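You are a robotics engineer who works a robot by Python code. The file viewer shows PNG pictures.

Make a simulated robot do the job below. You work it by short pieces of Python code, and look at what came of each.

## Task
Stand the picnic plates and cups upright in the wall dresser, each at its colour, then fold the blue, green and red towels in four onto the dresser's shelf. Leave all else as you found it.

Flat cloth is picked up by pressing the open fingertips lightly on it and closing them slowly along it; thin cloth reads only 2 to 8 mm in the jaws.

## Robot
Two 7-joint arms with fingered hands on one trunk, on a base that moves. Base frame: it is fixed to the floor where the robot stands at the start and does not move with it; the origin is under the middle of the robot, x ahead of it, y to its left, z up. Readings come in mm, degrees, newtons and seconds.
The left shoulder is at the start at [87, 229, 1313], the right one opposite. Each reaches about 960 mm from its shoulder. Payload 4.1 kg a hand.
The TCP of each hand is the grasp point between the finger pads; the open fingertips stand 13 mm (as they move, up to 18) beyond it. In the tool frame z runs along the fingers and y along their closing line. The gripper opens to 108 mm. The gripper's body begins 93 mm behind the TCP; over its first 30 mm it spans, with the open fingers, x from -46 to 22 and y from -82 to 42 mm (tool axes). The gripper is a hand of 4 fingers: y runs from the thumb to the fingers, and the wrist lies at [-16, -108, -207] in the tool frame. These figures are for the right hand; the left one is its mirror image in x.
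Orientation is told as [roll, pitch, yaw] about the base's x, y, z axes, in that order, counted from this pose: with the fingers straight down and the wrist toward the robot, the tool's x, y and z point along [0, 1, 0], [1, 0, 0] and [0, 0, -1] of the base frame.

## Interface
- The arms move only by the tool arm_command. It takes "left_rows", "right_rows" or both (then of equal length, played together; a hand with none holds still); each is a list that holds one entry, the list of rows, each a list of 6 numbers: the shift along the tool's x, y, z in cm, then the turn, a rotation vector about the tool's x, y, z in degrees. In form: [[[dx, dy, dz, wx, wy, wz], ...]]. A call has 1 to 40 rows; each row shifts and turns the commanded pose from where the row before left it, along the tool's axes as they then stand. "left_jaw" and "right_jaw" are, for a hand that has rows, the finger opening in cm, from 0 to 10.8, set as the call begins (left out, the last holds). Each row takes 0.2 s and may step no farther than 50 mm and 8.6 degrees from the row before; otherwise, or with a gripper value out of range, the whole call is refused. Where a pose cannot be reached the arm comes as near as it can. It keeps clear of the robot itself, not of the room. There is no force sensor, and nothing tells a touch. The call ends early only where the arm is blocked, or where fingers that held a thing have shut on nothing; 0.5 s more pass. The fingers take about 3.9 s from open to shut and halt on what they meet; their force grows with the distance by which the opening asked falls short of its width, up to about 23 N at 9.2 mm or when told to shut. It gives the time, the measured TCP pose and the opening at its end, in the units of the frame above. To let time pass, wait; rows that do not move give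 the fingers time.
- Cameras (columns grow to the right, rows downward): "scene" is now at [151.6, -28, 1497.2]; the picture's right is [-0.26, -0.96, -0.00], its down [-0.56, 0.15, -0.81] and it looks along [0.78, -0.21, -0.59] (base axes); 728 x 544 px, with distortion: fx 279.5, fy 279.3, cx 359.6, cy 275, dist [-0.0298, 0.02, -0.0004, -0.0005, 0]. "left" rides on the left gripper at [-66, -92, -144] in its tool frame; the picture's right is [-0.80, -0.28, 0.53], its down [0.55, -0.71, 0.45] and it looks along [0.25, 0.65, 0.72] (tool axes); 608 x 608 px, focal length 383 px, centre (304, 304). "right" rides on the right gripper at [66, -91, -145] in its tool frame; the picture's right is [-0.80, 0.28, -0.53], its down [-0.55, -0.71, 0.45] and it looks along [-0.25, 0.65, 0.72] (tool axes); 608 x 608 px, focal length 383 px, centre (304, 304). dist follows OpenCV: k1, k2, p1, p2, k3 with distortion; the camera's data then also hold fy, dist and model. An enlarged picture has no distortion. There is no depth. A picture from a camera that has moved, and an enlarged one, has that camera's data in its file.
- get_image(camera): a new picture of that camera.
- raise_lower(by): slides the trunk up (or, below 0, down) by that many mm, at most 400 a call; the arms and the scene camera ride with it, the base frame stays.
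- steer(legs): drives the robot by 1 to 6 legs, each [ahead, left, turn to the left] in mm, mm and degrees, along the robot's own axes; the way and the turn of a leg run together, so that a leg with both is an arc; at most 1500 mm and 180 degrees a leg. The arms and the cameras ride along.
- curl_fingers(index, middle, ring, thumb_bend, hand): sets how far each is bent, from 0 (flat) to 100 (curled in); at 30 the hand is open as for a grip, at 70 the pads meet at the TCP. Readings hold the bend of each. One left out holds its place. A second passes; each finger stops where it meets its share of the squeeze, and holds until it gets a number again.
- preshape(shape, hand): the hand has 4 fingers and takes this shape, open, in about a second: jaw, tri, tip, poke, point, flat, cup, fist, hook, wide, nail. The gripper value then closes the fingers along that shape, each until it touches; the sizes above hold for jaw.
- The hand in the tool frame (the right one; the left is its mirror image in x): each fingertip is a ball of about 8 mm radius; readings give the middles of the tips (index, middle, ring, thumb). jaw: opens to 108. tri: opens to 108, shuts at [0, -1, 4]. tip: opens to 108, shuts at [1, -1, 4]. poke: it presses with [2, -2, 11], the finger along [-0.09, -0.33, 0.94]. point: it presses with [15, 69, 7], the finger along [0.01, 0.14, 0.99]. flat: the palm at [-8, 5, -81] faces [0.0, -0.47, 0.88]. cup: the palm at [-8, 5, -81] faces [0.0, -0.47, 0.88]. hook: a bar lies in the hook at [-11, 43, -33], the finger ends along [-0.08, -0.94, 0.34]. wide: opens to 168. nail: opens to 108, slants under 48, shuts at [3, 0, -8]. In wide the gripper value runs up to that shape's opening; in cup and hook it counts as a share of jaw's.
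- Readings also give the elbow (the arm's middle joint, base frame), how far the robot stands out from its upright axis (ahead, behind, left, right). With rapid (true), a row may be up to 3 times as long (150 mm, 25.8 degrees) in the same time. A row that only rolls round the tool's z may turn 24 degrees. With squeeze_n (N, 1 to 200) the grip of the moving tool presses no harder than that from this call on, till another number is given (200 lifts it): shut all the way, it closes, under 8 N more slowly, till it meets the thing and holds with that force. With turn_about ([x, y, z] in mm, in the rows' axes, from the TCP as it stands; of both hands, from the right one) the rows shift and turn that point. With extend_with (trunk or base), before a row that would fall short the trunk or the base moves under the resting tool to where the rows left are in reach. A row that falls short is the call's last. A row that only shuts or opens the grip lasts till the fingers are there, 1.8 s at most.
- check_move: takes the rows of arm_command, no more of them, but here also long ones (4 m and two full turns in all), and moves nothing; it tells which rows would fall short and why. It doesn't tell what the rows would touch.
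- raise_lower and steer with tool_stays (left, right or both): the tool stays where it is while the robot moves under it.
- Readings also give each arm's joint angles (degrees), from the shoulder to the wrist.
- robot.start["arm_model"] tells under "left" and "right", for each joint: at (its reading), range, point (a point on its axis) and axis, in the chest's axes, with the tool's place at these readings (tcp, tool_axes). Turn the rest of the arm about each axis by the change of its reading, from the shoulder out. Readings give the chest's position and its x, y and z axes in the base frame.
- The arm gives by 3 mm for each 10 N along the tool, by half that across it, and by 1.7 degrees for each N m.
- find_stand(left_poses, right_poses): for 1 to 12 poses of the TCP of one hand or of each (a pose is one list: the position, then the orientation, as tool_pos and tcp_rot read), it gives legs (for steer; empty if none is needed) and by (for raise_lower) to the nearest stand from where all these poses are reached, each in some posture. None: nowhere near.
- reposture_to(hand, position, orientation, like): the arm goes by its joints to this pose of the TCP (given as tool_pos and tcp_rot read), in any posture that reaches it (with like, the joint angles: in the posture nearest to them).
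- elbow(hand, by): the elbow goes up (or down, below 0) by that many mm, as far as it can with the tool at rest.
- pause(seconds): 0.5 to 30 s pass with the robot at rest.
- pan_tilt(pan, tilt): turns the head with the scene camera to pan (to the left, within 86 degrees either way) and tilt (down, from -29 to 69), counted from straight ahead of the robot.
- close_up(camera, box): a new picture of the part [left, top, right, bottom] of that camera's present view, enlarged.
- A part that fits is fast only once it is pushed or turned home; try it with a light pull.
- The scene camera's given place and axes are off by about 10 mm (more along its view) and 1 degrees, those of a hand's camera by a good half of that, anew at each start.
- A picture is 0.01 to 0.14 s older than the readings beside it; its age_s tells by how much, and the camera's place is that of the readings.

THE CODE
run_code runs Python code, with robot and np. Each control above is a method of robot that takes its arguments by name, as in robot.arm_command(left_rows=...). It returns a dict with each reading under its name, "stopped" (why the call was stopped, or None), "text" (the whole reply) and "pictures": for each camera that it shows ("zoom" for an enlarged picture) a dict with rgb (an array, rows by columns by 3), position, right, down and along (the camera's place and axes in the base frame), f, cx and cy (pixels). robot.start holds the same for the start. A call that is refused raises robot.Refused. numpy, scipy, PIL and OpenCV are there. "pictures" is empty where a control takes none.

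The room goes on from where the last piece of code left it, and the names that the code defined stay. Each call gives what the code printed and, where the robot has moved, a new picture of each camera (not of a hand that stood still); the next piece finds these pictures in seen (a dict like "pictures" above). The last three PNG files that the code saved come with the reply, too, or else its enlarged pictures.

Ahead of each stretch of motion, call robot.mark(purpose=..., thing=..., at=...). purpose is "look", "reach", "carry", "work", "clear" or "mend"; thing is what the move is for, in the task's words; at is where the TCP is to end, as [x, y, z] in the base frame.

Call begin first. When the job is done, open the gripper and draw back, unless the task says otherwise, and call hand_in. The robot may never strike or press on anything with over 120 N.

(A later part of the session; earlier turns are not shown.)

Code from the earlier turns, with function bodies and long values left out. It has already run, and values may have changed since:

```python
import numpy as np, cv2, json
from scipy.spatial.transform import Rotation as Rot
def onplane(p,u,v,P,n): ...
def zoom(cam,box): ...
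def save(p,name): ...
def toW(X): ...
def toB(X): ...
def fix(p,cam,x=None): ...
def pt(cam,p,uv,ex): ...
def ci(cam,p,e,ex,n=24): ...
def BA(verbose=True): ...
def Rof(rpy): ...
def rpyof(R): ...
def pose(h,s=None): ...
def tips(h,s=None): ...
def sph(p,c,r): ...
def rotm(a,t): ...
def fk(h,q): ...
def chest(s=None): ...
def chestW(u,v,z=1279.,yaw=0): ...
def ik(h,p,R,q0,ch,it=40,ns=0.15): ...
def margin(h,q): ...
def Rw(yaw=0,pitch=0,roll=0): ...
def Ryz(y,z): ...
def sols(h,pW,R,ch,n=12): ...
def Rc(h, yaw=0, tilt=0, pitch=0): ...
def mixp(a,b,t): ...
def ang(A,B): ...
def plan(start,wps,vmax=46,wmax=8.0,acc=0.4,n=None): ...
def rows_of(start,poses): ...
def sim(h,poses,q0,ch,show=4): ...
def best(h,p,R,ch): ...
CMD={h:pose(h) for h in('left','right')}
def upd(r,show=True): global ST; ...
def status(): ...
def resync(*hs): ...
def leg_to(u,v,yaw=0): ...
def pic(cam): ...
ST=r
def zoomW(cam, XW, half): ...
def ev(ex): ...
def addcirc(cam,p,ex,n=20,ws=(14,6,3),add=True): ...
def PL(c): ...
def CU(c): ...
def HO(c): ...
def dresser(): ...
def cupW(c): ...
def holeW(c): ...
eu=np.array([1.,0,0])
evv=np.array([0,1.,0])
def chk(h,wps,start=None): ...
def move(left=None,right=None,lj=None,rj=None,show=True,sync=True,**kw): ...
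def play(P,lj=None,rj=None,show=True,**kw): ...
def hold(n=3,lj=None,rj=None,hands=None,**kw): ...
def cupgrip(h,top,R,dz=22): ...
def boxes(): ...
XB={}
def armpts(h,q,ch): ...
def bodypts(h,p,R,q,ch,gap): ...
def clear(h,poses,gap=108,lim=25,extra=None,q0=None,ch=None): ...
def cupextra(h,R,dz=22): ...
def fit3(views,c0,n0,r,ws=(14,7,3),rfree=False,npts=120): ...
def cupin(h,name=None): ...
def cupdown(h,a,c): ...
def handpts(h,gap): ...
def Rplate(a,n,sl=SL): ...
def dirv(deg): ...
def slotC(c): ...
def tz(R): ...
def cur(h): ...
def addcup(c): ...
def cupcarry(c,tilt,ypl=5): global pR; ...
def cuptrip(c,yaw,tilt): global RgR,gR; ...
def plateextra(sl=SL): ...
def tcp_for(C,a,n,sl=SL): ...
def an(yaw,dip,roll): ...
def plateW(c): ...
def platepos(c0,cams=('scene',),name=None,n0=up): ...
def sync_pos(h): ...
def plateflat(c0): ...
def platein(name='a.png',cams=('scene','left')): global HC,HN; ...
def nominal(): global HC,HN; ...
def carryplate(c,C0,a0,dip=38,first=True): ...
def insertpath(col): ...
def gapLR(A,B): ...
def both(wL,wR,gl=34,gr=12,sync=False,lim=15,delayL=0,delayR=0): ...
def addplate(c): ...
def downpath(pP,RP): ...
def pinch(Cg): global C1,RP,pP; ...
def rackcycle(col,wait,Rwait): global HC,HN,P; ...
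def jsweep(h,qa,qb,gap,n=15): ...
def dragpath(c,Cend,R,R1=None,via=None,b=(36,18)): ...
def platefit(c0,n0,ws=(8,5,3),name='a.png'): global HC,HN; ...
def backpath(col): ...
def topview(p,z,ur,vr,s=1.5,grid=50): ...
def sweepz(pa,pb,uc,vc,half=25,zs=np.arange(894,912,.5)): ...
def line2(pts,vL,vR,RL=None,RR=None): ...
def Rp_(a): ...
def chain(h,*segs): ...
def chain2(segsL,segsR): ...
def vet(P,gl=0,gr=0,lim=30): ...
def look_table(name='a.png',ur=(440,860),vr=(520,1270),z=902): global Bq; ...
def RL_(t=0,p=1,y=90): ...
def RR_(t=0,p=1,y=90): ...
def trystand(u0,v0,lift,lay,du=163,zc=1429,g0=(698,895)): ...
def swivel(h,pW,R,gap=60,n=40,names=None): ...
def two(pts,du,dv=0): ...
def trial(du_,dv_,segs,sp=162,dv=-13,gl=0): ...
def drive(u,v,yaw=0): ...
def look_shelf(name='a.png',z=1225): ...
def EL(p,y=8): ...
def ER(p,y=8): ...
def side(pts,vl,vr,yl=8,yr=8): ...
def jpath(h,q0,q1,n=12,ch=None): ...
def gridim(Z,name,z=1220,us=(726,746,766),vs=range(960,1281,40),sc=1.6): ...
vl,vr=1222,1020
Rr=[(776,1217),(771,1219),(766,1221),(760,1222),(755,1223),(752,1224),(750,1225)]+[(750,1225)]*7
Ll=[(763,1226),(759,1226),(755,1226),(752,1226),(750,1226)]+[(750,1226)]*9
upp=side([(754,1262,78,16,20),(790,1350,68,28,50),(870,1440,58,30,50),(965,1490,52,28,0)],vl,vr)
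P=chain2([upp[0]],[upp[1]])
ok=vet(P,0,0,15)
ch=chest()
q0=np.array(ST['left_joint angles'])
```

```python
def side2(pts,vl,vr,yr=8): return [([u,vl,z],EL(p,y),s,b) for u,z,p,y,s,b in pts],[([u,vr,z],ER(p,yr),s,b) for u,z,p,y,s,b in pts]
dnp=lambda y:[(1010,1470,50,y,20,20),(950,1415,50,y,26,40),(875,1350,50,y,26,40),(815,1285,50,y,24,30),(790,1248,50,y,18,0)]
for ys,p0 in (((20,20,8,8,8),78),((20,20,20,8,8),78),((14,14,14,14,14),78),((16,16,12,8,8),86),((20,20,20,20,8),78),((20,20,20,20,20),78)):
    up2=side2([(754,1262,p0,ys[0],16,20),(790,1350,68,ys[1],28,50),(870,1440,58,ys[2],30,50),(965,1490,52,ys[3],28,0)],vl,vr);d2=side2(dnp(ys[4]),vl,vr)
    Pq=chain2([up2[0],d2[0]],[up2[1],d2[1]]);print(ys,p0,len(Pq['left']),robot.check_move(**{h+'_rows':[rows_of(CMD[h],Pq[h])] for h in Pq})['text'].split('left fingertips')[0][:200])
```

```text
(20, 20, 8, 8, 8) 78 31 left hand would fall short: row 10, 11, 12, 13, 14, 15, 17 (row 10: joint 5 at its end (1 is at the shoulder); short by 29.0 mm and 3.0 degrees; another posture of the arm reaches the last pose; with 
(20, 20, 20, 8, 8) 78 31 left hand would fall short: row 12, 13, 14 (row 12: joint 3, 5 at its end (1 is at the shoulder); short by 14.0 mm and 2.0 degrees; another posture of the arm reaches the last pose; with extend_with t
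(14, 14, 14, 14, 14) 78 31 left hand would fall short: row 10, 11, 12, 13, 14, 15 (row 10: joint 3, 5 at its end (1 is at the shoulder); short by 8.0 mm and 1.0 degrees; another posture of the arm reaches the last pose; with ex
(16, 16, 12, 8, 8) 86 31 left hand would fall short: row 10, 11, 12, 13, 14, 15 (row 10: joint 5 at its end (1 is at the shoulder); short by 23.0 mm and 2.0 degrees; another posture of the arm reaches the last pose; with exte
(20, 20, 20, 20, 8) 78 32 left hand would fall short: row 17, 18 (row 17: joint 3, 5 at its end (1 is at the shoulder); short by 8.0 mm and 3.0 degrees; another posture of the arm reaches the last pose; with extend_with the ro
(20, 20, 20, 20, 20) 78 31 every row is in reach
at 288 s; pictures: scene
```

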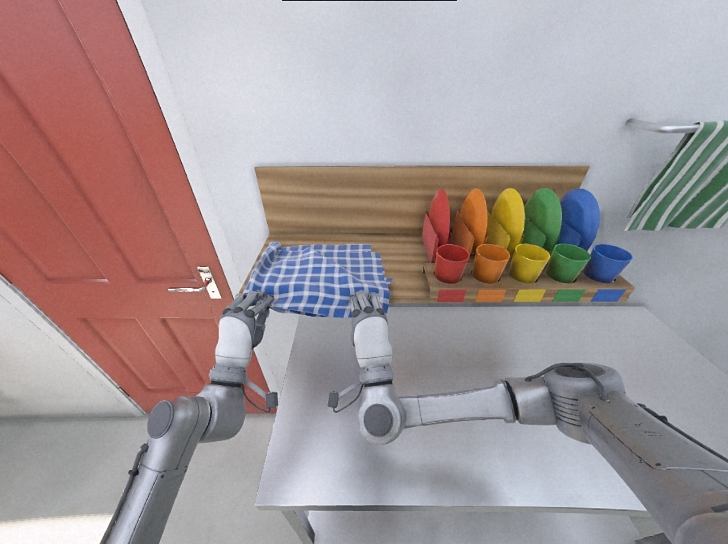

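```python
wl=[([752,vl,1246],EL(85),14,10),([760,vl,1272],EL(87.5),16,0)];wr=[([752,vr,1246],ER(82),14,10),([760,vr,1272],ER(80),16,0)]
P=chain2([wl],[wr]);ok=vet(P,0,0,15)
if ok:
    robot.mark(purpose='mend',thing='blue towel',at=toB([760,vl,1272]).tolist())
    play(P)
    ch=chest();q0=np.array(ST['left_joint angles']);print(q0)
    for q5 in (0,-20,-50):
        like=q0.copy();like[6]=q0[6]+q0[4]-q5;like[4]=q5;like[5]=-abs(q0[5])
        q1,e,_=ik('left',*CMD['left'],like,ch,30,0);print(q5,q1.round(),round(e,1),'max dev',max(np.linalg.norm(p-CMD['left'][0]) for p,R in jpath('left',q0,q1)).round(1))
```

```text
left rows 4 near: {'shelf': (6, 'row', 0, 'part', 12)} margin 13 ikerr 0 qend [  -3.   16.   -5.  131.  115.    7. -101.]
right rows 4 near: {'shelf': (6, 'row', 0, 'part', 12)} margin 27 ikerr 0 qend [ 46.  32. -80. 108. -69. -83. 103.]
hands apart (47, 1, (np.int64(20), np.int64(20)))
reach ok
rows 4
t 289.6 base [ 162.5 1015.3] 0.1 chest z 1428.6 out [620.0, 290.0, 380.0, 440.0]
  left [ 760.5 1220.7 1270.3] err [ 0.5 -1.3 -1.7] 0.4 gap 0.0 q [-4, 12, -2, 131, 121, 3, -107] elb [ 236. 1336. 1054.]
  right [ 759.6 1019.4 1273. ] err [-0.4 -0.6  1. ] 0.8 gap 0.0 q [51, 32, -86, 108, -66, -89, 104] elb [ 545.  641. 1234.]
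[  -3.9   12.5   -2.5  131.2  120.6    3.1 -107.2]
0 [ -3.  -1.  -9. 120.  -6.   7.   4.] 0.0 max dev 43.1
-20 [ -3.  -4.  -6. 116. -26.  11.  23.] 0.0 max dev 65.3
-50 [ -1. -13.   5. 112. -55.  22.  50.] 0.0 max dev 115.5
at 290 s; pictures: scene, right, left
```

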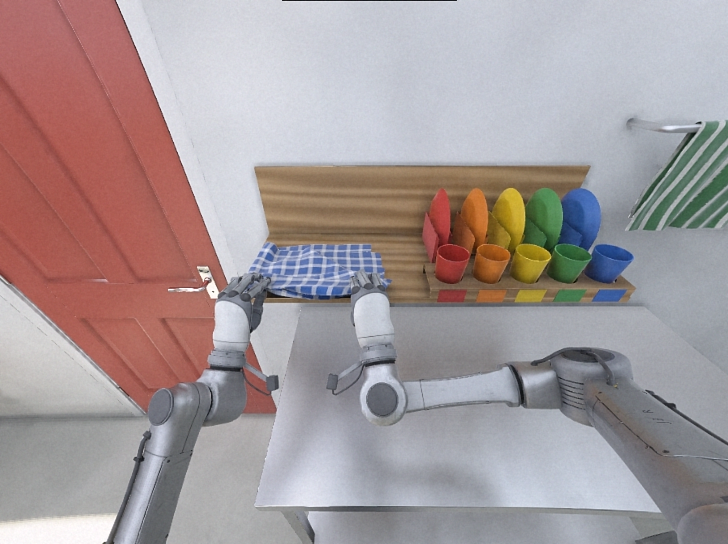

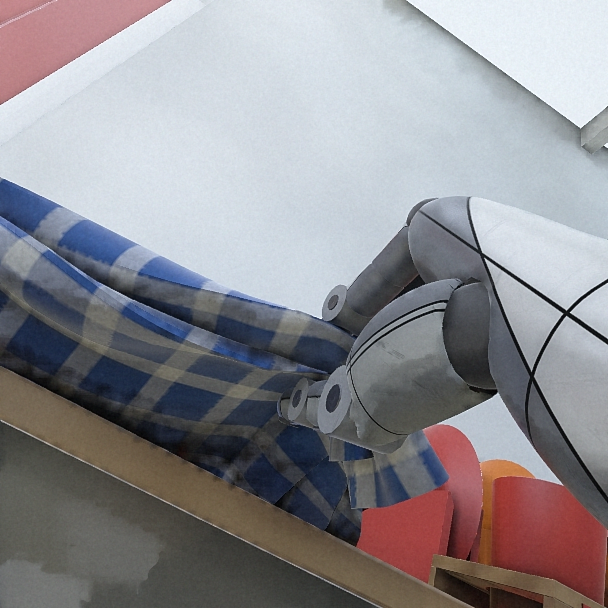

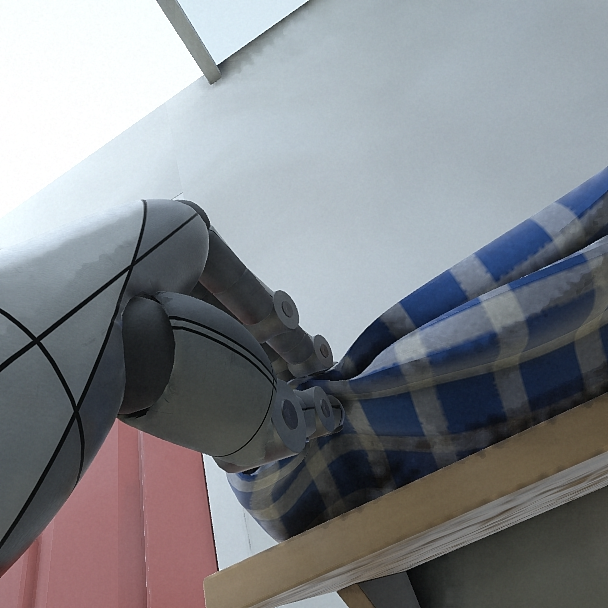

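```python
q0=np.array(ST['left_joint angles']);p0=CMD['left'][0]
for q5 in (90,70,60,45,30,15,0):
    like=q0.copy();like[6]=q0[6]+q0[4]-q5;like[4]=q5
    q1,e,_=ik('left',*CMD['left'],like,ch,30,0);D=np.array([toW(p-p0) for p,R in jpath('left',q0,q1)]);print(q5,q1.round(),round(e,1),'dev',D[np.linalg.norm(D,axis=1).argmax()].round())
    up2=side([(790,1350,68,28,50),(870,1440,58,30,50),(965,1490,52,28,0)],vl,vr)
    clear('left',plan(CMD['left'],up2[0]),0,15,q0=q1)
```

```text
90 [ -3.  18.  -8. 132. 110.  10. -96.] 0.0 dev [-3. -0.  0.]
left rows 13 near: {} margin 1 ikerr 272 qend [ 127.   62. -121.  105.  163.   45.  -59.]
70 [ -4.  -2.  -2. 132.  66.  -8. -64.] 0.0 dev [-1. -1.  4.]
left rows 13 near: {} margin 1 ikerr 0 qend [ 57.   1.  12. 104.   2. -69.  -3.]
60 [ -4.   0.  -6. 131.  56.  -4. -54.] 0.0 dev [-3. -0.  0.]
left rows 13 near: {} margin 2 ikerr 0 qend [ 57.   2.  12. 104.   2. -69.  -2.]
45 [ -4.   1.  -9. 129.  40.  -0. -39.] 0.0 dev [ 4.  4. -7.]
left rows 13 near: {} margin 6 ikerr 0 qend [ 56.   4.   9. 104.   3. -68.   1.]
30 [ -4.   1. -10. 126.  24.   2. -25.] 0.0 dev [  8.  10. -13.]
left rows 13 near: {} margin 9 ikerr 0 qend [ 55.   8.   5. 104.   4. -68.   6.]
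15 [ -3.   0. -10. 123.   9.   5. -10.] 0.0 dev [ 12.  20. -18.]
left rows 13 near: {} margin 10 ikerr 0 qend [ 53.  14.  -0. 104.   6. -66.  13.]
0 [ -3.  -1.  -9. 120.  -6.   7.   4.] 0.0 dev [ 15.  34. -22.]
left rows 13 near: {} margin 12 ikerr 0 qend [ 53.  21.  -7. 104.   7. -65.  22.]
at 290 s; pictures: none, as the robot has not moved
```

```python
try:
    r=robot.reposture_to(hand='left',position=CMD['left'][0].tolist(),orientation=rpyof(CMD['left'][1]).tolist(),like=[-4,1,-8,130,48,-2,-46]);upd(r)
    upp=side([(790,1350,68,28,50),(870,1440,58,30,50),(965,1490,52,28,0)],vl,vr)
    P=chain2([upp[0]],[upp[1]]);ok=vet(P,0,0,15)
except robot.Refused as e: print('refused',e)
```

```text
t 291.9 base [ 162.5 1015.3] 0.1 chest z 1428.9 out [620.0, 290.0, 300.0, 440.0]
  left [ 760.5 1222.  1271.8] err [ 0.5 -0.  -0.2] 0.4 gap 0.0 q [-4, 1, -7, 130, 49, -1, -47] elb [ 232. 1258. 1045.]
  right [ 759.6 1019.1 1271.9] err [-0.4 -0.9 -0.1] 0.4 gap 0.0 q [51, 32, -86, 109, -66, -89, 104] elb [ 544.  641. 1233.]
left rows 13 near: {} margin 4 ikerr 0 qend [ 56.   3.  11. 104.   3. -69.  -1.]
right rows 13 near: {} margin 26 ikerr 0 qend [ 74.  31. -53.  96.  -2. -68.  71.]
hands apart (50, 0, (np.int64(20), np.int64(20)))
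reach ok
at 292 s; pictures: scene
```

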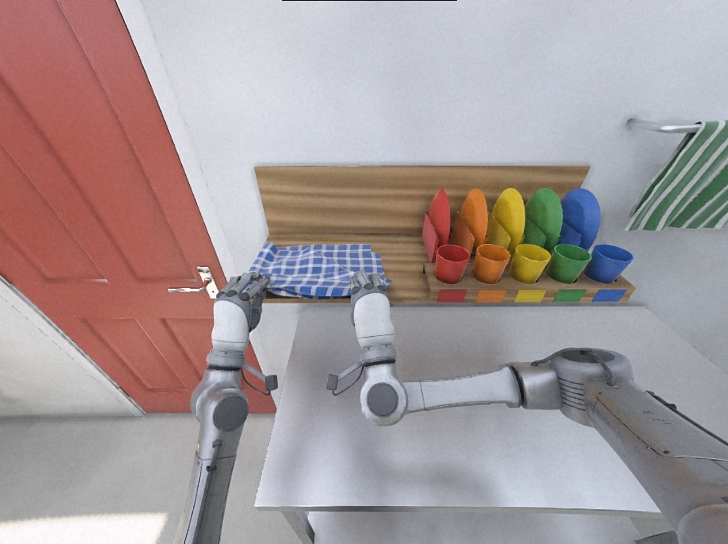

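```python
robot.mark(purpose='mend',thing='blue towel',at=toB([965,vl,1490]).tolist())
play(P)
Z=fix(zoomW('scene',[980,1110,1350],280),'scene');save(Z,'a.png')
```

```text
rows 13
t 296.2 base [ 162.5 1015.3] 0.1 chest z 1428.9 out [820.0, 290.0, 420.0, 410.0]
  left [ 965.2 1222.  1490. ] err [0.2 0.  0. ] 0.2 gap 0.0 q [52, 25, -10, 106, 8, -64, 26] elb [ 568. 1358. 1252.]
  right [ 962.5 1019.7 1492.9] err [-2.5 -0.3  2.9] 0.4 gap 0.0 q [79, 36, -62, 98, 1, -69, 80] elb [ 621.  672. 1422.]
at 296 s; pictures: scene, right, left, a.png
```

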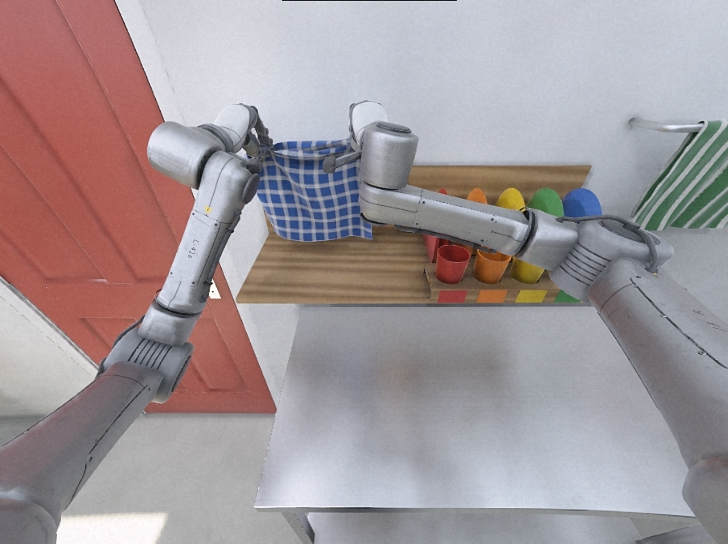

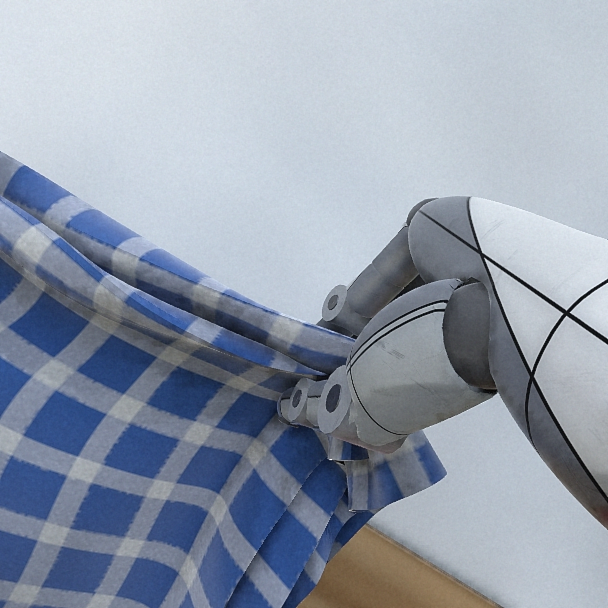

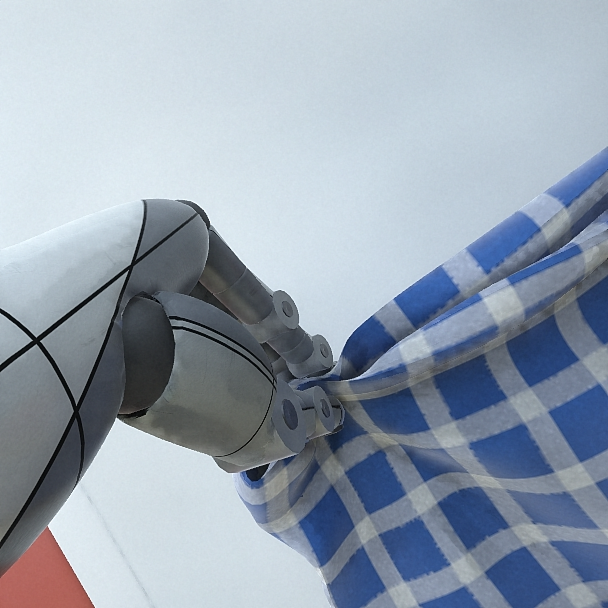

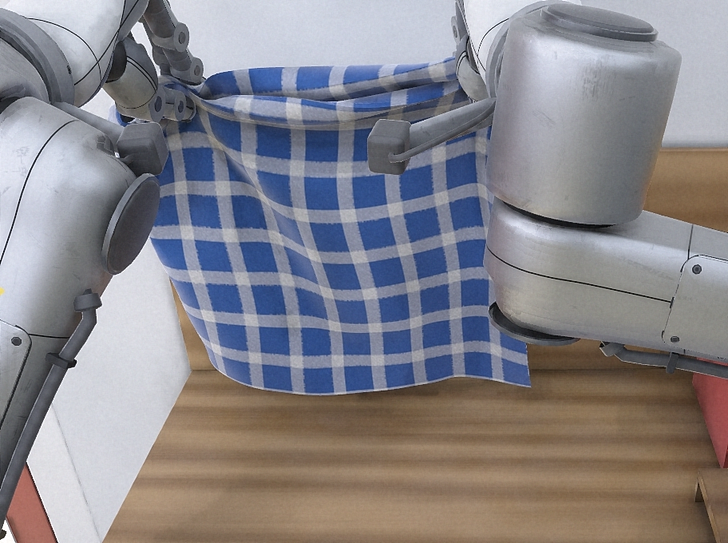

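```python
ZR=fix(zoom('right',[170,340,438,608]),'right');save(ZR,'a.png')
Z2=fix(zoomW('scene',[980,1000,1290],120),'scene');save(Z2,'b.png')
for u in (950,975,1000): print(u,[toW(onplane(Z,*a,toB([u,0,0]),toB(eu)))[1:].round().tolist() for a in [(530,386),(465,376),(400,388),(325,393),(255,388),(215,372),(150,235)]])
```

```text
950 [[982.0, 1267.0], [1034.0, 1276.0], [1088.0, 1265.0], [1149.0, 1261.0], [1206.0, 1266.0], [1235.0, 1281.0], [1261.0, 1394.0]]
975 [[981.0, 1252.0], [1035.0, 1262.0], [1091.0, 1250.0], [1155.0, 1246.0], [1213.0, 1251.0], [1244.0, 1266.0], [1271.0, 1384.0]]
1000 [[980.0, 1237.0], [1036.0, 1247.0], [1094.0, 1236.0], [1160.0, 1231.0], [1221.0, 1236.0], [1253.0, 1252.0], [1281.0, 1375.0]]
at 299 s; pictures: a.png, b.png
```

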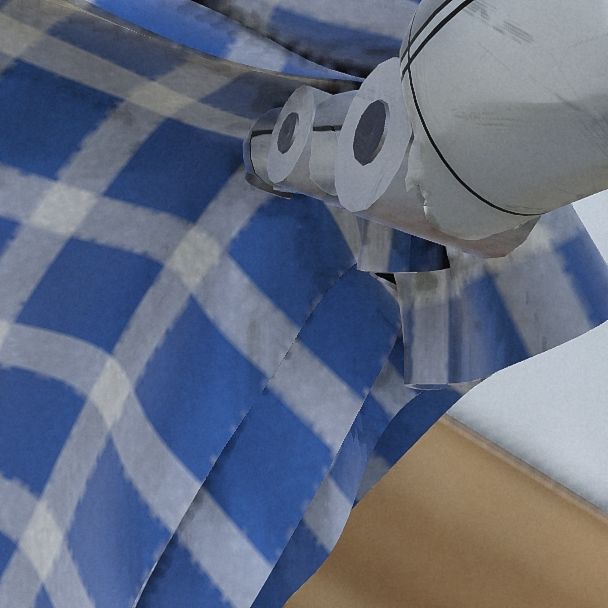

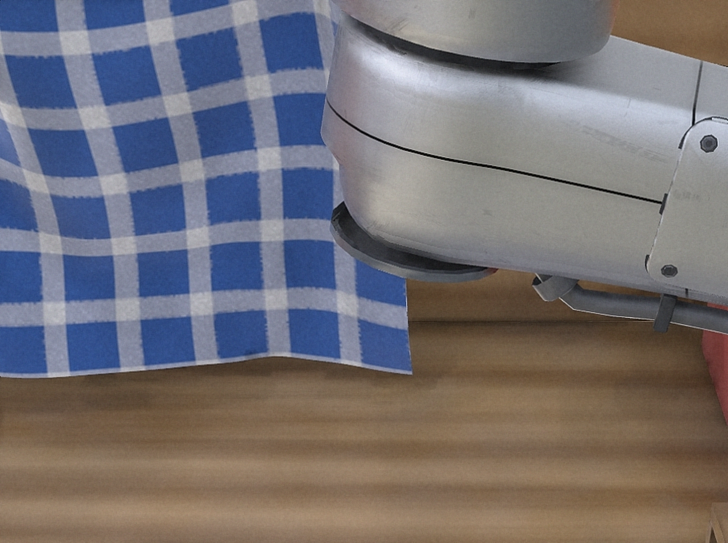

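```python
vl2,vr2=vl-35,vr-35
s1=side([(1038,1480,52,22,15),(1038,1466,52,10,0)],vl2,vr2)
s2=side([(976,1440,52,22,35),(903,1383,52,26,40),(840,1310,52,24,35),(803,1250,52,16,0)],vl2,vr2)
P=chain2([s1[0],s2[0]],[s1[1],s2[1]]);ok=vet(P,0,0,25)
```

```text
left rows 22 near: {'wall': (20, 'row', 5, 'part', 4), 'shelf': (14, 'row', 21, 'part', 12)} margin 18 ikerr 0 qend [ 13.  19. -24. 126. -20. -50.  37.]
right rows 22 near: {'wall': (20, 'row', 5, 'part', 4), 'shelf': (14, 'row', 21, 'part', 12)} margin 25 ikerr 0 qend [ 41.  33. -64. 119. -35. -75.  80.]
hands apart (52, 21, (np.int64(20), np.int64(20)))
reach ok
at 299 s; pictures: scene
```

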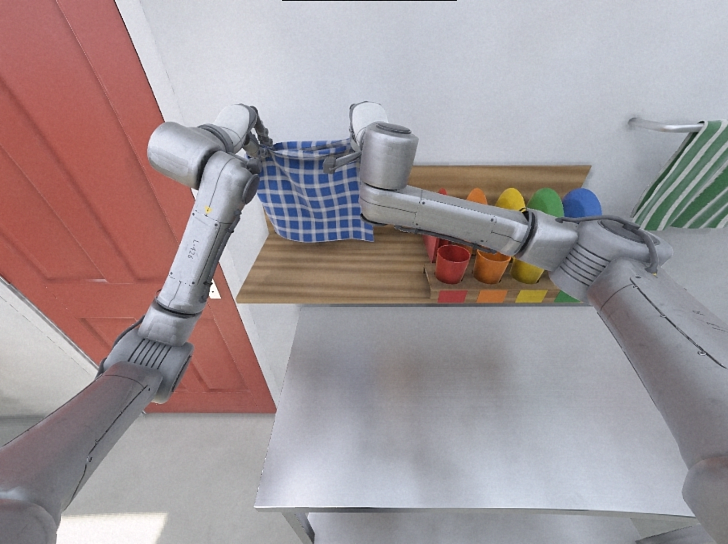

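```python
robot.mark(purpose='mend',thing='blue towel',at=toB([803,vl2,1250]).tolist())
play(P)
look_table('a.png',(700,1080),(860,1320),1225)
```

```text
rows 22
t 303.7 base [ 162.5 1015.3] 0.1 chest z 1428.5 out [660.0, 290.0, 380.0, 470.0]
  left [ 802.7 1186.8 1250.2] err [-0.3 -0.2  0.2] 0.3 gap 0.0 q [12, 14, -20, 127, -16, -50, 28] elb [ 343. 1329. 1068.]
  right [ 802.4  984.2 1251.3] err [-0.6 -0.8  1.3] 0.6 gap 0.0 q [50, 38, -75, 120, -33, -81, 91] elb [ 538.  606. 1251.]
at 304 s; pictures: scene, right, left, a.png
```

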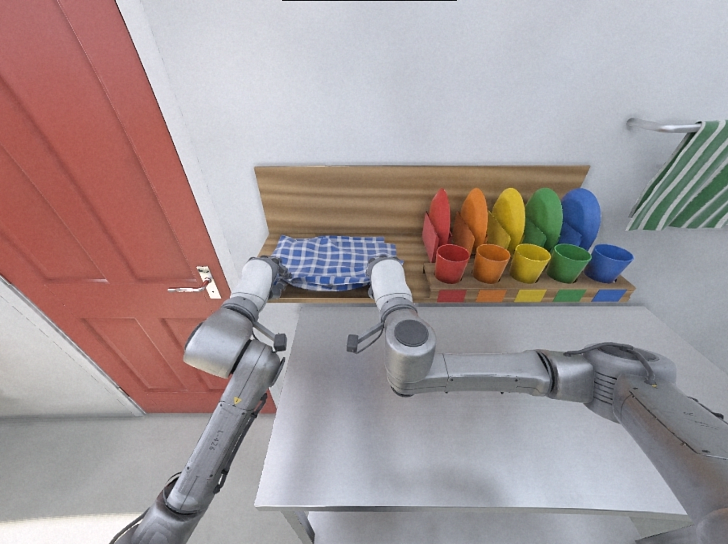

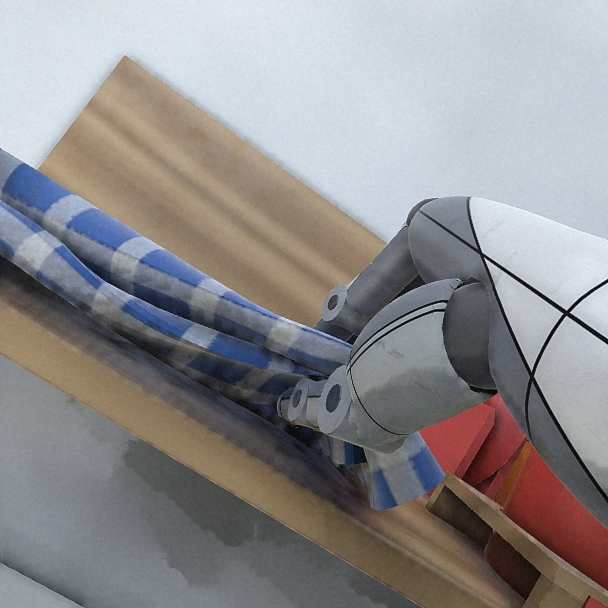

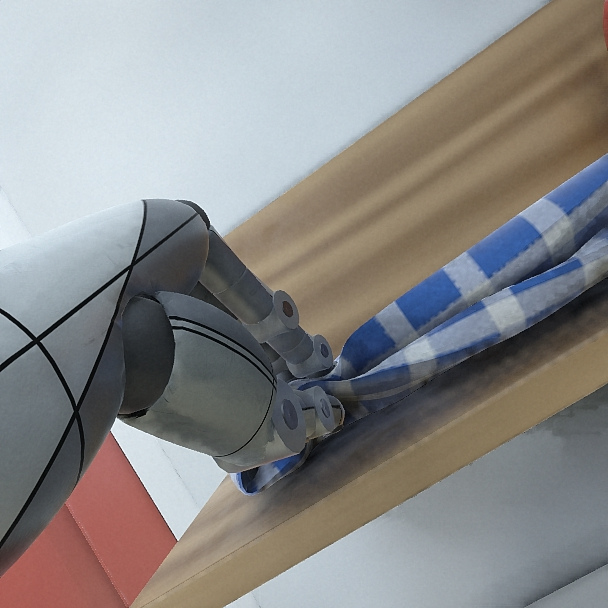

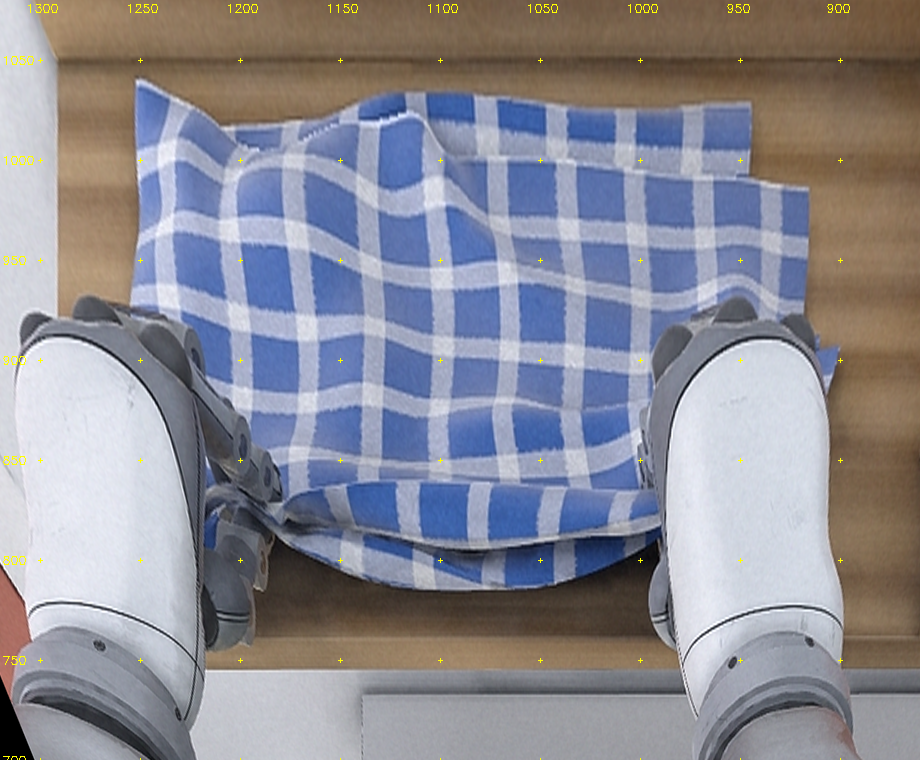

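```python
def Rt(h,yaw,t,p=1):
    # yaw inward, then lean the wrist toward the robot by t
    return Rot.from_rotvec(toB(evv)*np.radians(-t)).as_matrix()@Rc(h,yaw,0,p)
def bestm(h,p,R,ch,n=8):
    o=sols(h,p,R,ch,n)
    if not o: return 'none'
    q,Pj=max(o,key=lambda a:margin(h,a[0]));return f'm{margin(h,q):.0f} {q.round().astype(int).tolist()}'
for (u0,v0,zc) in [(-20,890,1280),(-80,890,1230)]:
    ch=chestW(u0,v0,zc);print('stand',u0,v0,zc)
    for nm,h,p,R in [('lay0','left',[485,1062,1143],EL(45)),('lay0','right',[485,860,1143],ER(45)),('lay1','left',[723,1062,930],EL(15)),('lay1','right',[723,860,930],ER(15)),
        ('cornerA','left',[505,850,912],Rt('left',90,0)),('cornerB','right',[560,820,912],Rt('right',60,0)),
        ('hi','left',[430,1186,1360],Rt('left',70,50)),('hi','right',[430,594,1360],Rt('right',60,50)),
        ('far','left',[725,1186,1050],Rt('left',70,25)),('far','right',[725,594,1050],Rt('right',60,25)),
        ('end','left',[455,1186,920],Rt('left',70,5)),('end','right',[455,594,920],Rt('right',60,5)),
        ('mid','left',[640,891,912],Rt('left',90,0)),('mid','right',[450,880,905],ER(75,10))]:
        print('  ',nm,h,bestm(h,p,R,ch))
```

```text
stand -20 890 1280
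   lay0 left none
   lay0 right m5 [18, 3, -49, 139, -39, -84, 32]
   lay1 left m49 [34, 28, -36, 95, 11, -62, 42]
   lay1 right m39 [41, 16, -45, 87, 2, -67, 52]
   cornerA left m34 [46, 29, -55, 110, 67, -68, -16]
   cornerB right m31 [30, 28, -35, 113, 48, -77, -4]
   hi left m7 [63, 130, -57, 137, -13, 16, 77]
   hi right m17 [-17, 93, 50, 127, -74, 40, 145]
   far left m66 [68, 68, -81, 75, -40, 32, 91]
   far right m56 [49, 62, -46, 75, -74, 40, 116]
   end left m35 [53, 85, -90, 109, -53, 22, 107]
   end right m25 [71, 86, -119, 119, -16, 1, 78]
   mid left m51 [58, 28, -55, 81, 85, -64, -38]
   mid right m45 [11, 26, -71, 92, -103, -70, 120]
stand -80 890 1230
   lay0 left none
   lay0 right m10 [32, 5, -41, 134, -28, -90, 35]
   lay1 left m56 [59, 45, -70, 88, 25, -49, 68]
   lay1 right m45 [55, 22, -54, 79, 15, -63, 58]
   cornerA left m43 [56, 30, -54, 101, 77, -67, -20]
   cornerB right m38 [58, 47, -65, 106, 66, -51, 10]
   hi left m30 [0, 108, 27, 114, -52, 36, 120]
   hi right m14 [39, 128, -32, 130, 3, 10, 76]
   far left m55 [69, 59, -69, 57, -50, 46, 94]
   far right m59 [62, 59, -56, 61, -64, 44, 109]
   end left m45 [33, 75, -45, 99, -73, 49, 124]
   end right m33 [20, 64, -20, 102, -91, 60, 139]
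   mid left m45 [66, 23, -50, 65, 90, -70, -47]
   mid right m48 [15, 25, -65, 96, -97, -63, 116]
at 304 s; pictures: none, as the robot has not moved
```

```python
s1=side([(812,1330,54,30,40),(832,1430,56,34,50),(822,1495,58,30,0)],vl2,vr2)
P=chain2([s1[0]],[s1[1]]);ok=vet(P,0,0,25)
if ok:
    robot.mark(purpose='mend',thing='blue towel',at=toB([580,1062,1326]).tolist())
    play(P,show=False)
    RL0,RR0=CMD['left'][1],CMD['right'][1]
    upd(robot.steer(legs=[leg_to(-80,890)]),False)
    upd(robot.raise_lower(by=-170),False);resync();status()
```

```text
left rows 10 near: {'shelf': (24, 'row', 0, 'part', 12)} margin 12 ikerr 0 qend [ 44.  23. -15. 132.  -2. -78.  32.]
right rows 10 near: {'shelf': (24, 'row', 0, 'part', 12)} margin 19 ikerr 0 qend [ 67.  37. -53. 125.  -9. -87.  72.]
hands apart (52, 9, (np.int64(20), np.int64(20)))
reach ok
t 311.6 base [-80.4 888.6] -0.4 chest z 1259.4 out [680.0, 290.0, 400.0, 460.0]
  left [ 581.3 1056.4 1325.7] err [0. 0. 0.] 0.0 gap 0.0 q [44, 20, -13, 133, -3, -79, 28] elb [ 297. 1209. 1027.]
  right [ 577.6  853.8 1326.5] err [0. 0. 0.] 0.0 gap 0.0 q [71, 41, -59, 127, -8, -88, 78] elb [ 356.  496. 1216.]
at 312 s; pictures: scene, right, left
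```

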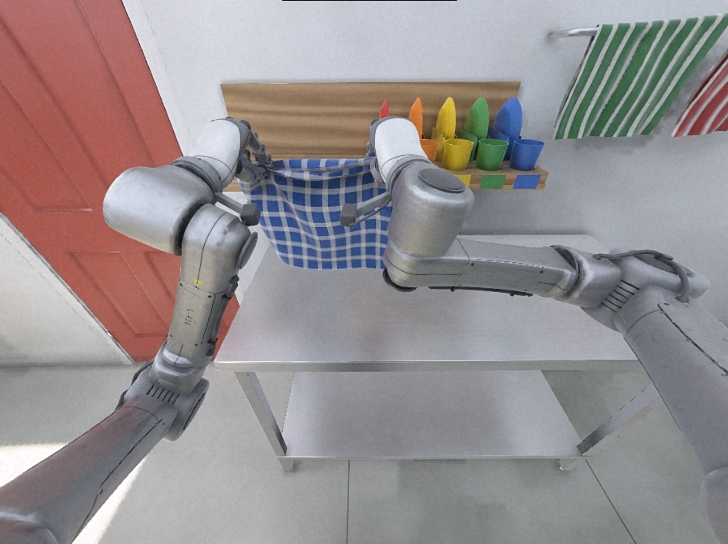

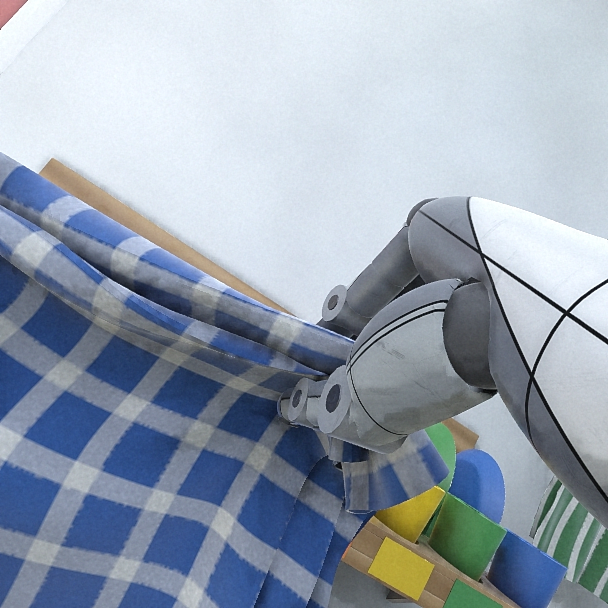

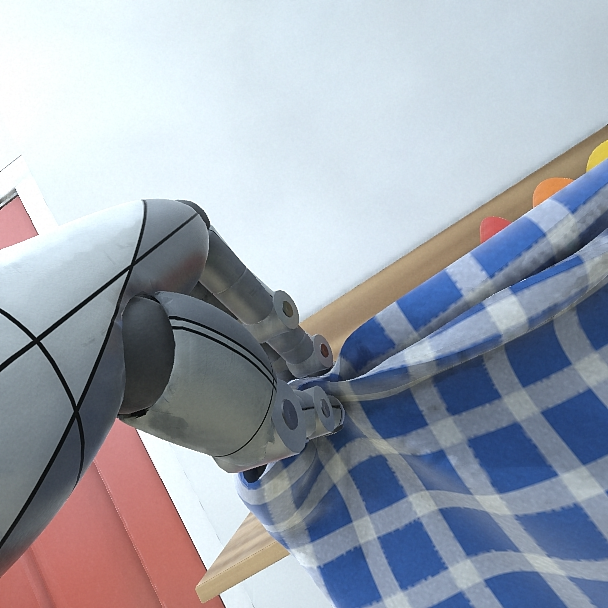

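```python
upd(robot.pause(seconds=.5),False);resync()
vl3,vr3=1056,854
s1=side([(560,1200,52,36,40),(540,1143,46,24,25),(600,1115,38,28,35),(672,1060,28,30,40),(735,985,16,26,35),(772,932,8,18,0)],vl3,vr3)
relL=[([790,vl3,940],EL(6),6,10),([790,vl3,1000],EL(6),20,40),([600,990,1000],Rt('left',90,0),0,0)]
relR=[([790,vr3,940],ER(6),6,10),([790,vr3,1000],ER(6),20,40),([620,680,1000],Rt('right',70,0),0,0)]
Pa=chain2([s1[0]],[s1[1]]);Pall=chain2([s1[0],relL],[s1[1],relR]);ok=vet(Pall,30,30,25);n=len(Pa['left'])
```

```text
left rows 37 near: {'table': (19, 'row', 19, 'part', 12)} margin 8 ikerr 0 qend [ 55.  34. -33.  88.  86. -84. -40.]
right rows 37 near: {'table': (19, 'row', 19, 'part', 12)} margin 15 ikerr 0 qend [ 60.  55. -52.  91.  96. -62. -29.]
hands apart (33, 22, (np.int64(20), np.int64(20)))
reach ok
at 313 s; pictures: scene
```

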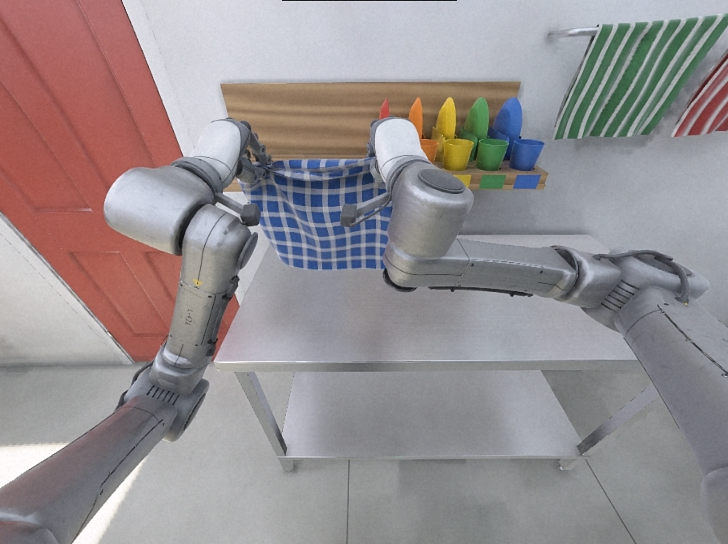

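```python
relL=[([790,vl3,940],EL(6),5,10),([785,vl3,985],EL(6),18,40),([600,990,1000],Rt('left',90,0),0,0)]
relR=[([790,vr3,940],ER(6),5,10),([785,vr3,985],ER(6),18,40),([620,680,1000],Rt('right',70,0),0,0)]
robot.mark(purpose='mend',thing='blue towel',at=toB([772,vl3,932]).tolist())
play(Pa,show=False)
P=chain2([relL],[relR])
robot.mark(purpose='mend',thing='blue towel',at=toB([600,990,1000]).tolist())
play(P,lj=64,rj=64)
look_table('a.png',(450,860),(700,1180),903)
```

```text
rows 17
t 322.2 base [-80.4 888.6] -0.4 chest z 1259.5 out [760.0, 290.0, 420.0, 560.0]
  left [ 599.4  989.7 1000.2] err [-0.6 -0.3  0.2] 0.2 gap 62.8 q [50, 26, -20, 89, 75, -96, -41] elb [ 322. 1230. 1071.]
  right [620.9 679.2 999.9] err [ 0.9 -0.8 -0.1] 0.4 gap 63.2 q [65, 58, -60, 92, 101, -56, -30] elb [ 294.  397. 1229.]
at 322 s; pictures: scene, right, left, a.png
```

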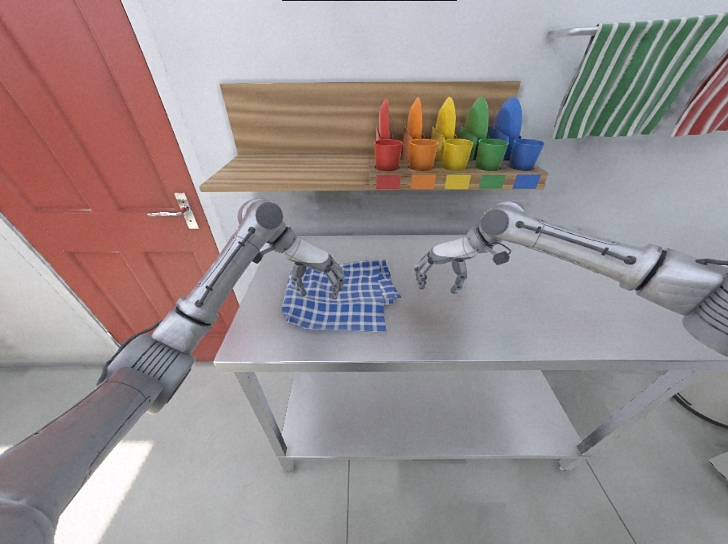

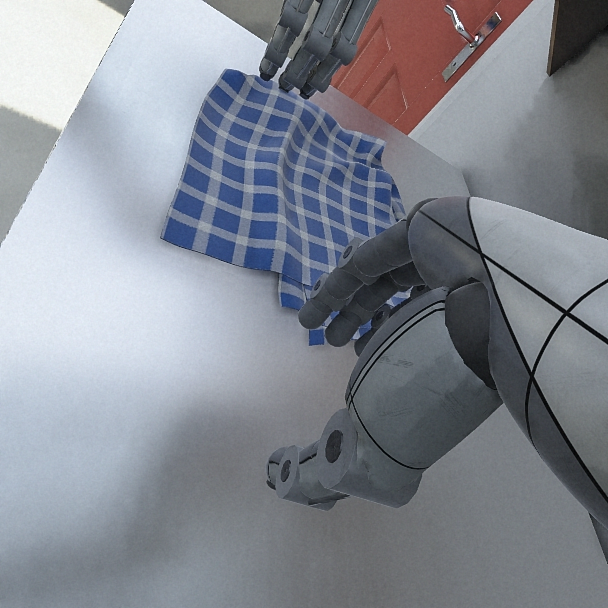

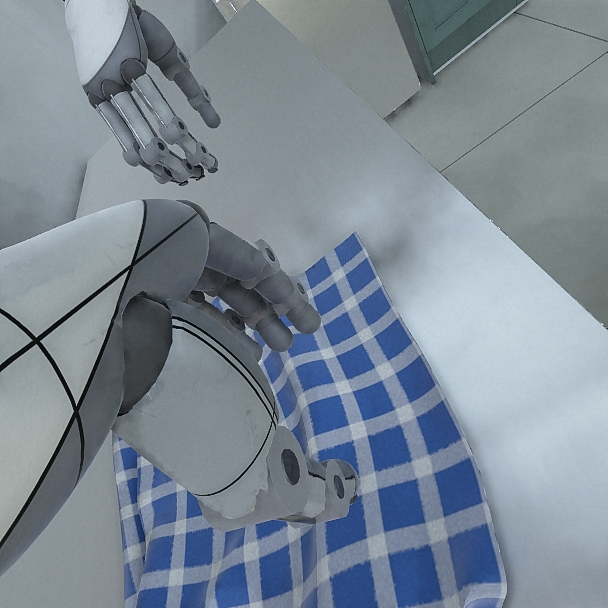

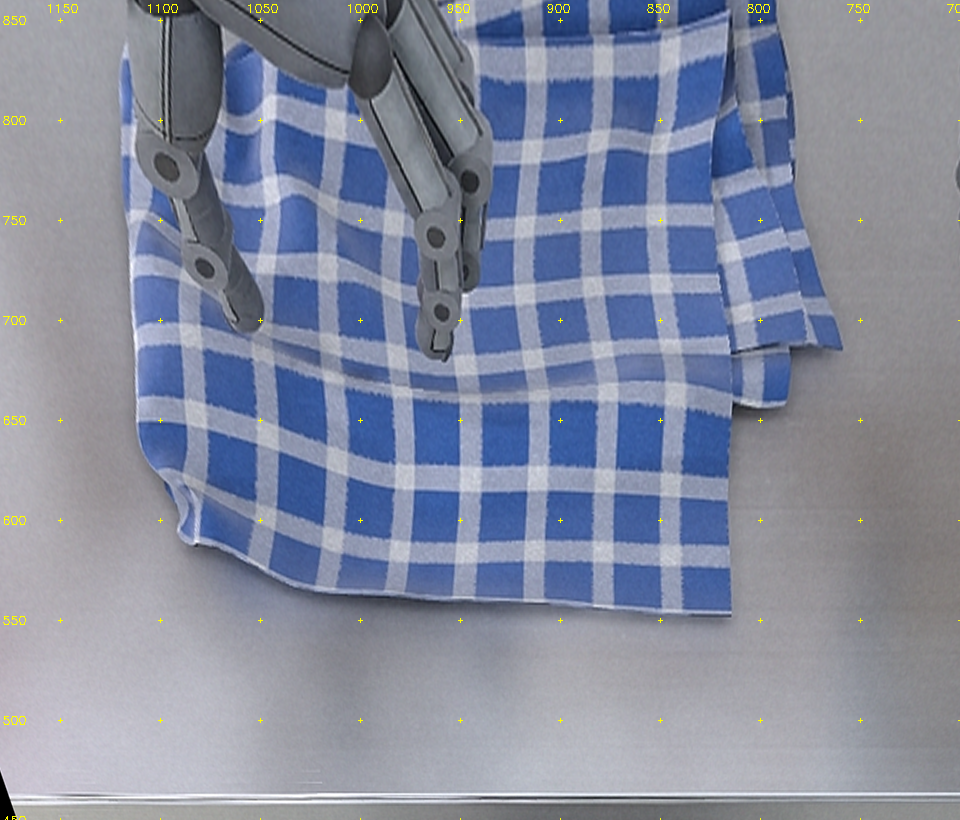

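```python
wl=[([574,862,950],RL_(),30,25),([572,858,911],RL_(),12,0)]
Pl=chain('left',wl);clear('left',Pl,56,10);chk('left',wl+[([575,900,1010],RL_()),([585,1080,1110],RL_(10))])
robot.mark(purpose='mend',thing='blue towel',at=toB([572,858,911]).tolist())
play({'left':Pl},lj=56,show=False)
hold(9,lj=0,squeeze_n=23)
save(zoom('left',[180,230,480,530]),'a.png')
```

```text
left rows 9 near: {'table': (1, 'row', 8, 'part', 12)} margin 20 ikerr 0 qend [ 51.  18. -38.  85.  70. -79. -36.]
every row is in reach
left fingertips at the last pose, as now bent (base frame): [[883.0, 797.0, 1105.0], [901.0, 790.0, 1107.0], [917.0, 785.0, 1115.0], [921.0, 868.0, 1107.0]]
rows 9
t 329.2 base [-80.4 888.6] -0.4 chest z 1259.6 out [760.0, 290.0, 350.0, 560.0]
  left [572.  857.7 913.7] err [-0.  -0.3  2.7] 0.3 gap 0.0 q [48, 14, -31, 86, 64, -85, -38] elb [ 308. 1156. 1028.]
  right [ 620.6  678.9 1000.1] err [ 0.6 -1.1  0.1] 0.4 gap 63.2 q [65, 58, -60, 92, 101, -56, -30] elb [ 295.  398. 1229.]
at 329 s; pictures: scene, left, a.png
```

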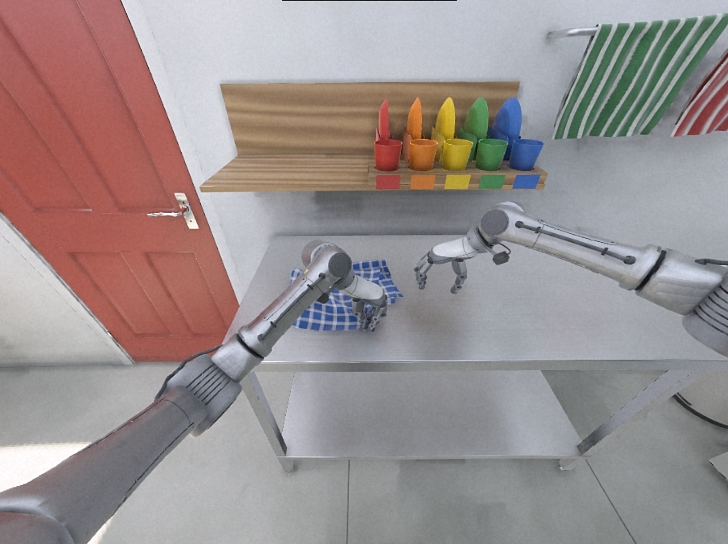

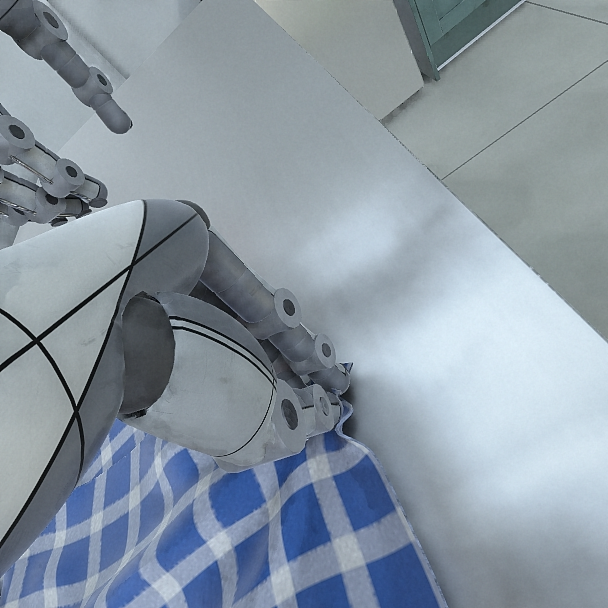

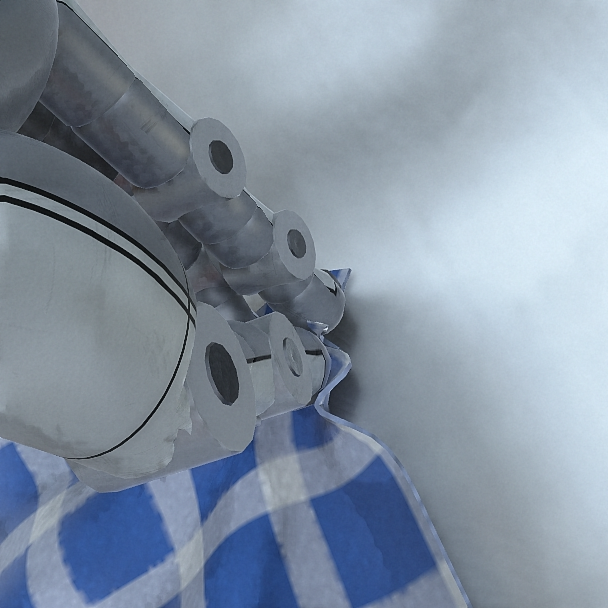

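```python
r=robot.get_image(camera='scene');print({k:r[k] for k in r if k not in('pictures','text')}.keys())
status()
print(toW(np.array(tips('left'))))
save(zoom('left',[260,330,420,490]),'a.png')
```

```text
dict_keys(['stopped', 'taken'])
t 329.2 base [-80.4 888.6] -0.4 chest z 1259.6 out [760.0, 290.0, 350.0, 560.0]
  left [572.  857.7 913.7] err [-0.  -0.3  2.7] 0.3 gap 0.0 q [48, 14, -31, 86, 64, -85, -38] elb [ 308. 1156. 1028.]
  right [ 620.6  678.9 1000.1] err [ 0.6 -1.1  0.1] 0.4 gap 63.2 q [65, 58, -60, 92, 101, -56, -30] elb [ 295.  398. 1229.]
[[562.4 856.6 910. ]
 [581.9 854.2 910. ]
 [599.9 856.8 914.2]
 [570.8 867.2 911. ]]
at 329 s; pictures: a.png
```

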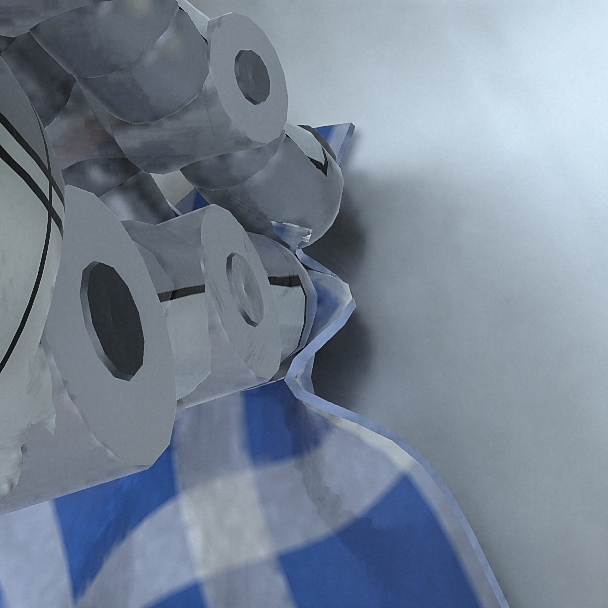

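```python
wl=[([573,866,950],RL_(),14,25),([577,930,1040],RL_(3),32,60),([585,1080,1110],RL_(10),36,0)]
Pl=chain('left',wl);clear('left',Pl,0,10)
robot.mark(purpose='mend',thing='blue towel',at=toB([585,1080,1110]).tolist())
play({'left':Pl})
look_table('a.png',(480,940),(700,1180),903)
```

```text
left rows 12 near: {} margin 24 ikerr 0 qend [ 54.  46. -21. 100.  90. -91. -40.]
rows 12
t 332.1 base [-80.4 888.6] -0.4 chest z 1258.6 out [760.0, 290.0, 510.0, 560.0]
  left [ 584.7 1080.8 1109.5] err [-0.3  0.8 -0.5] 0.0 gap 0.0 q [51, 39, -12, 102, 84, -99, -40] elb [ 308. 1311. 1114.]
  right [ 621.   679.6 1000.1] err [ 1.  -0.4  0.1] 0.3 gap 63.2 q [65, 58, -60, 92, 101, -56, -30] elb [ 294.  397. 1228.]
at 332 s; pictures: scene, left, a.png
```

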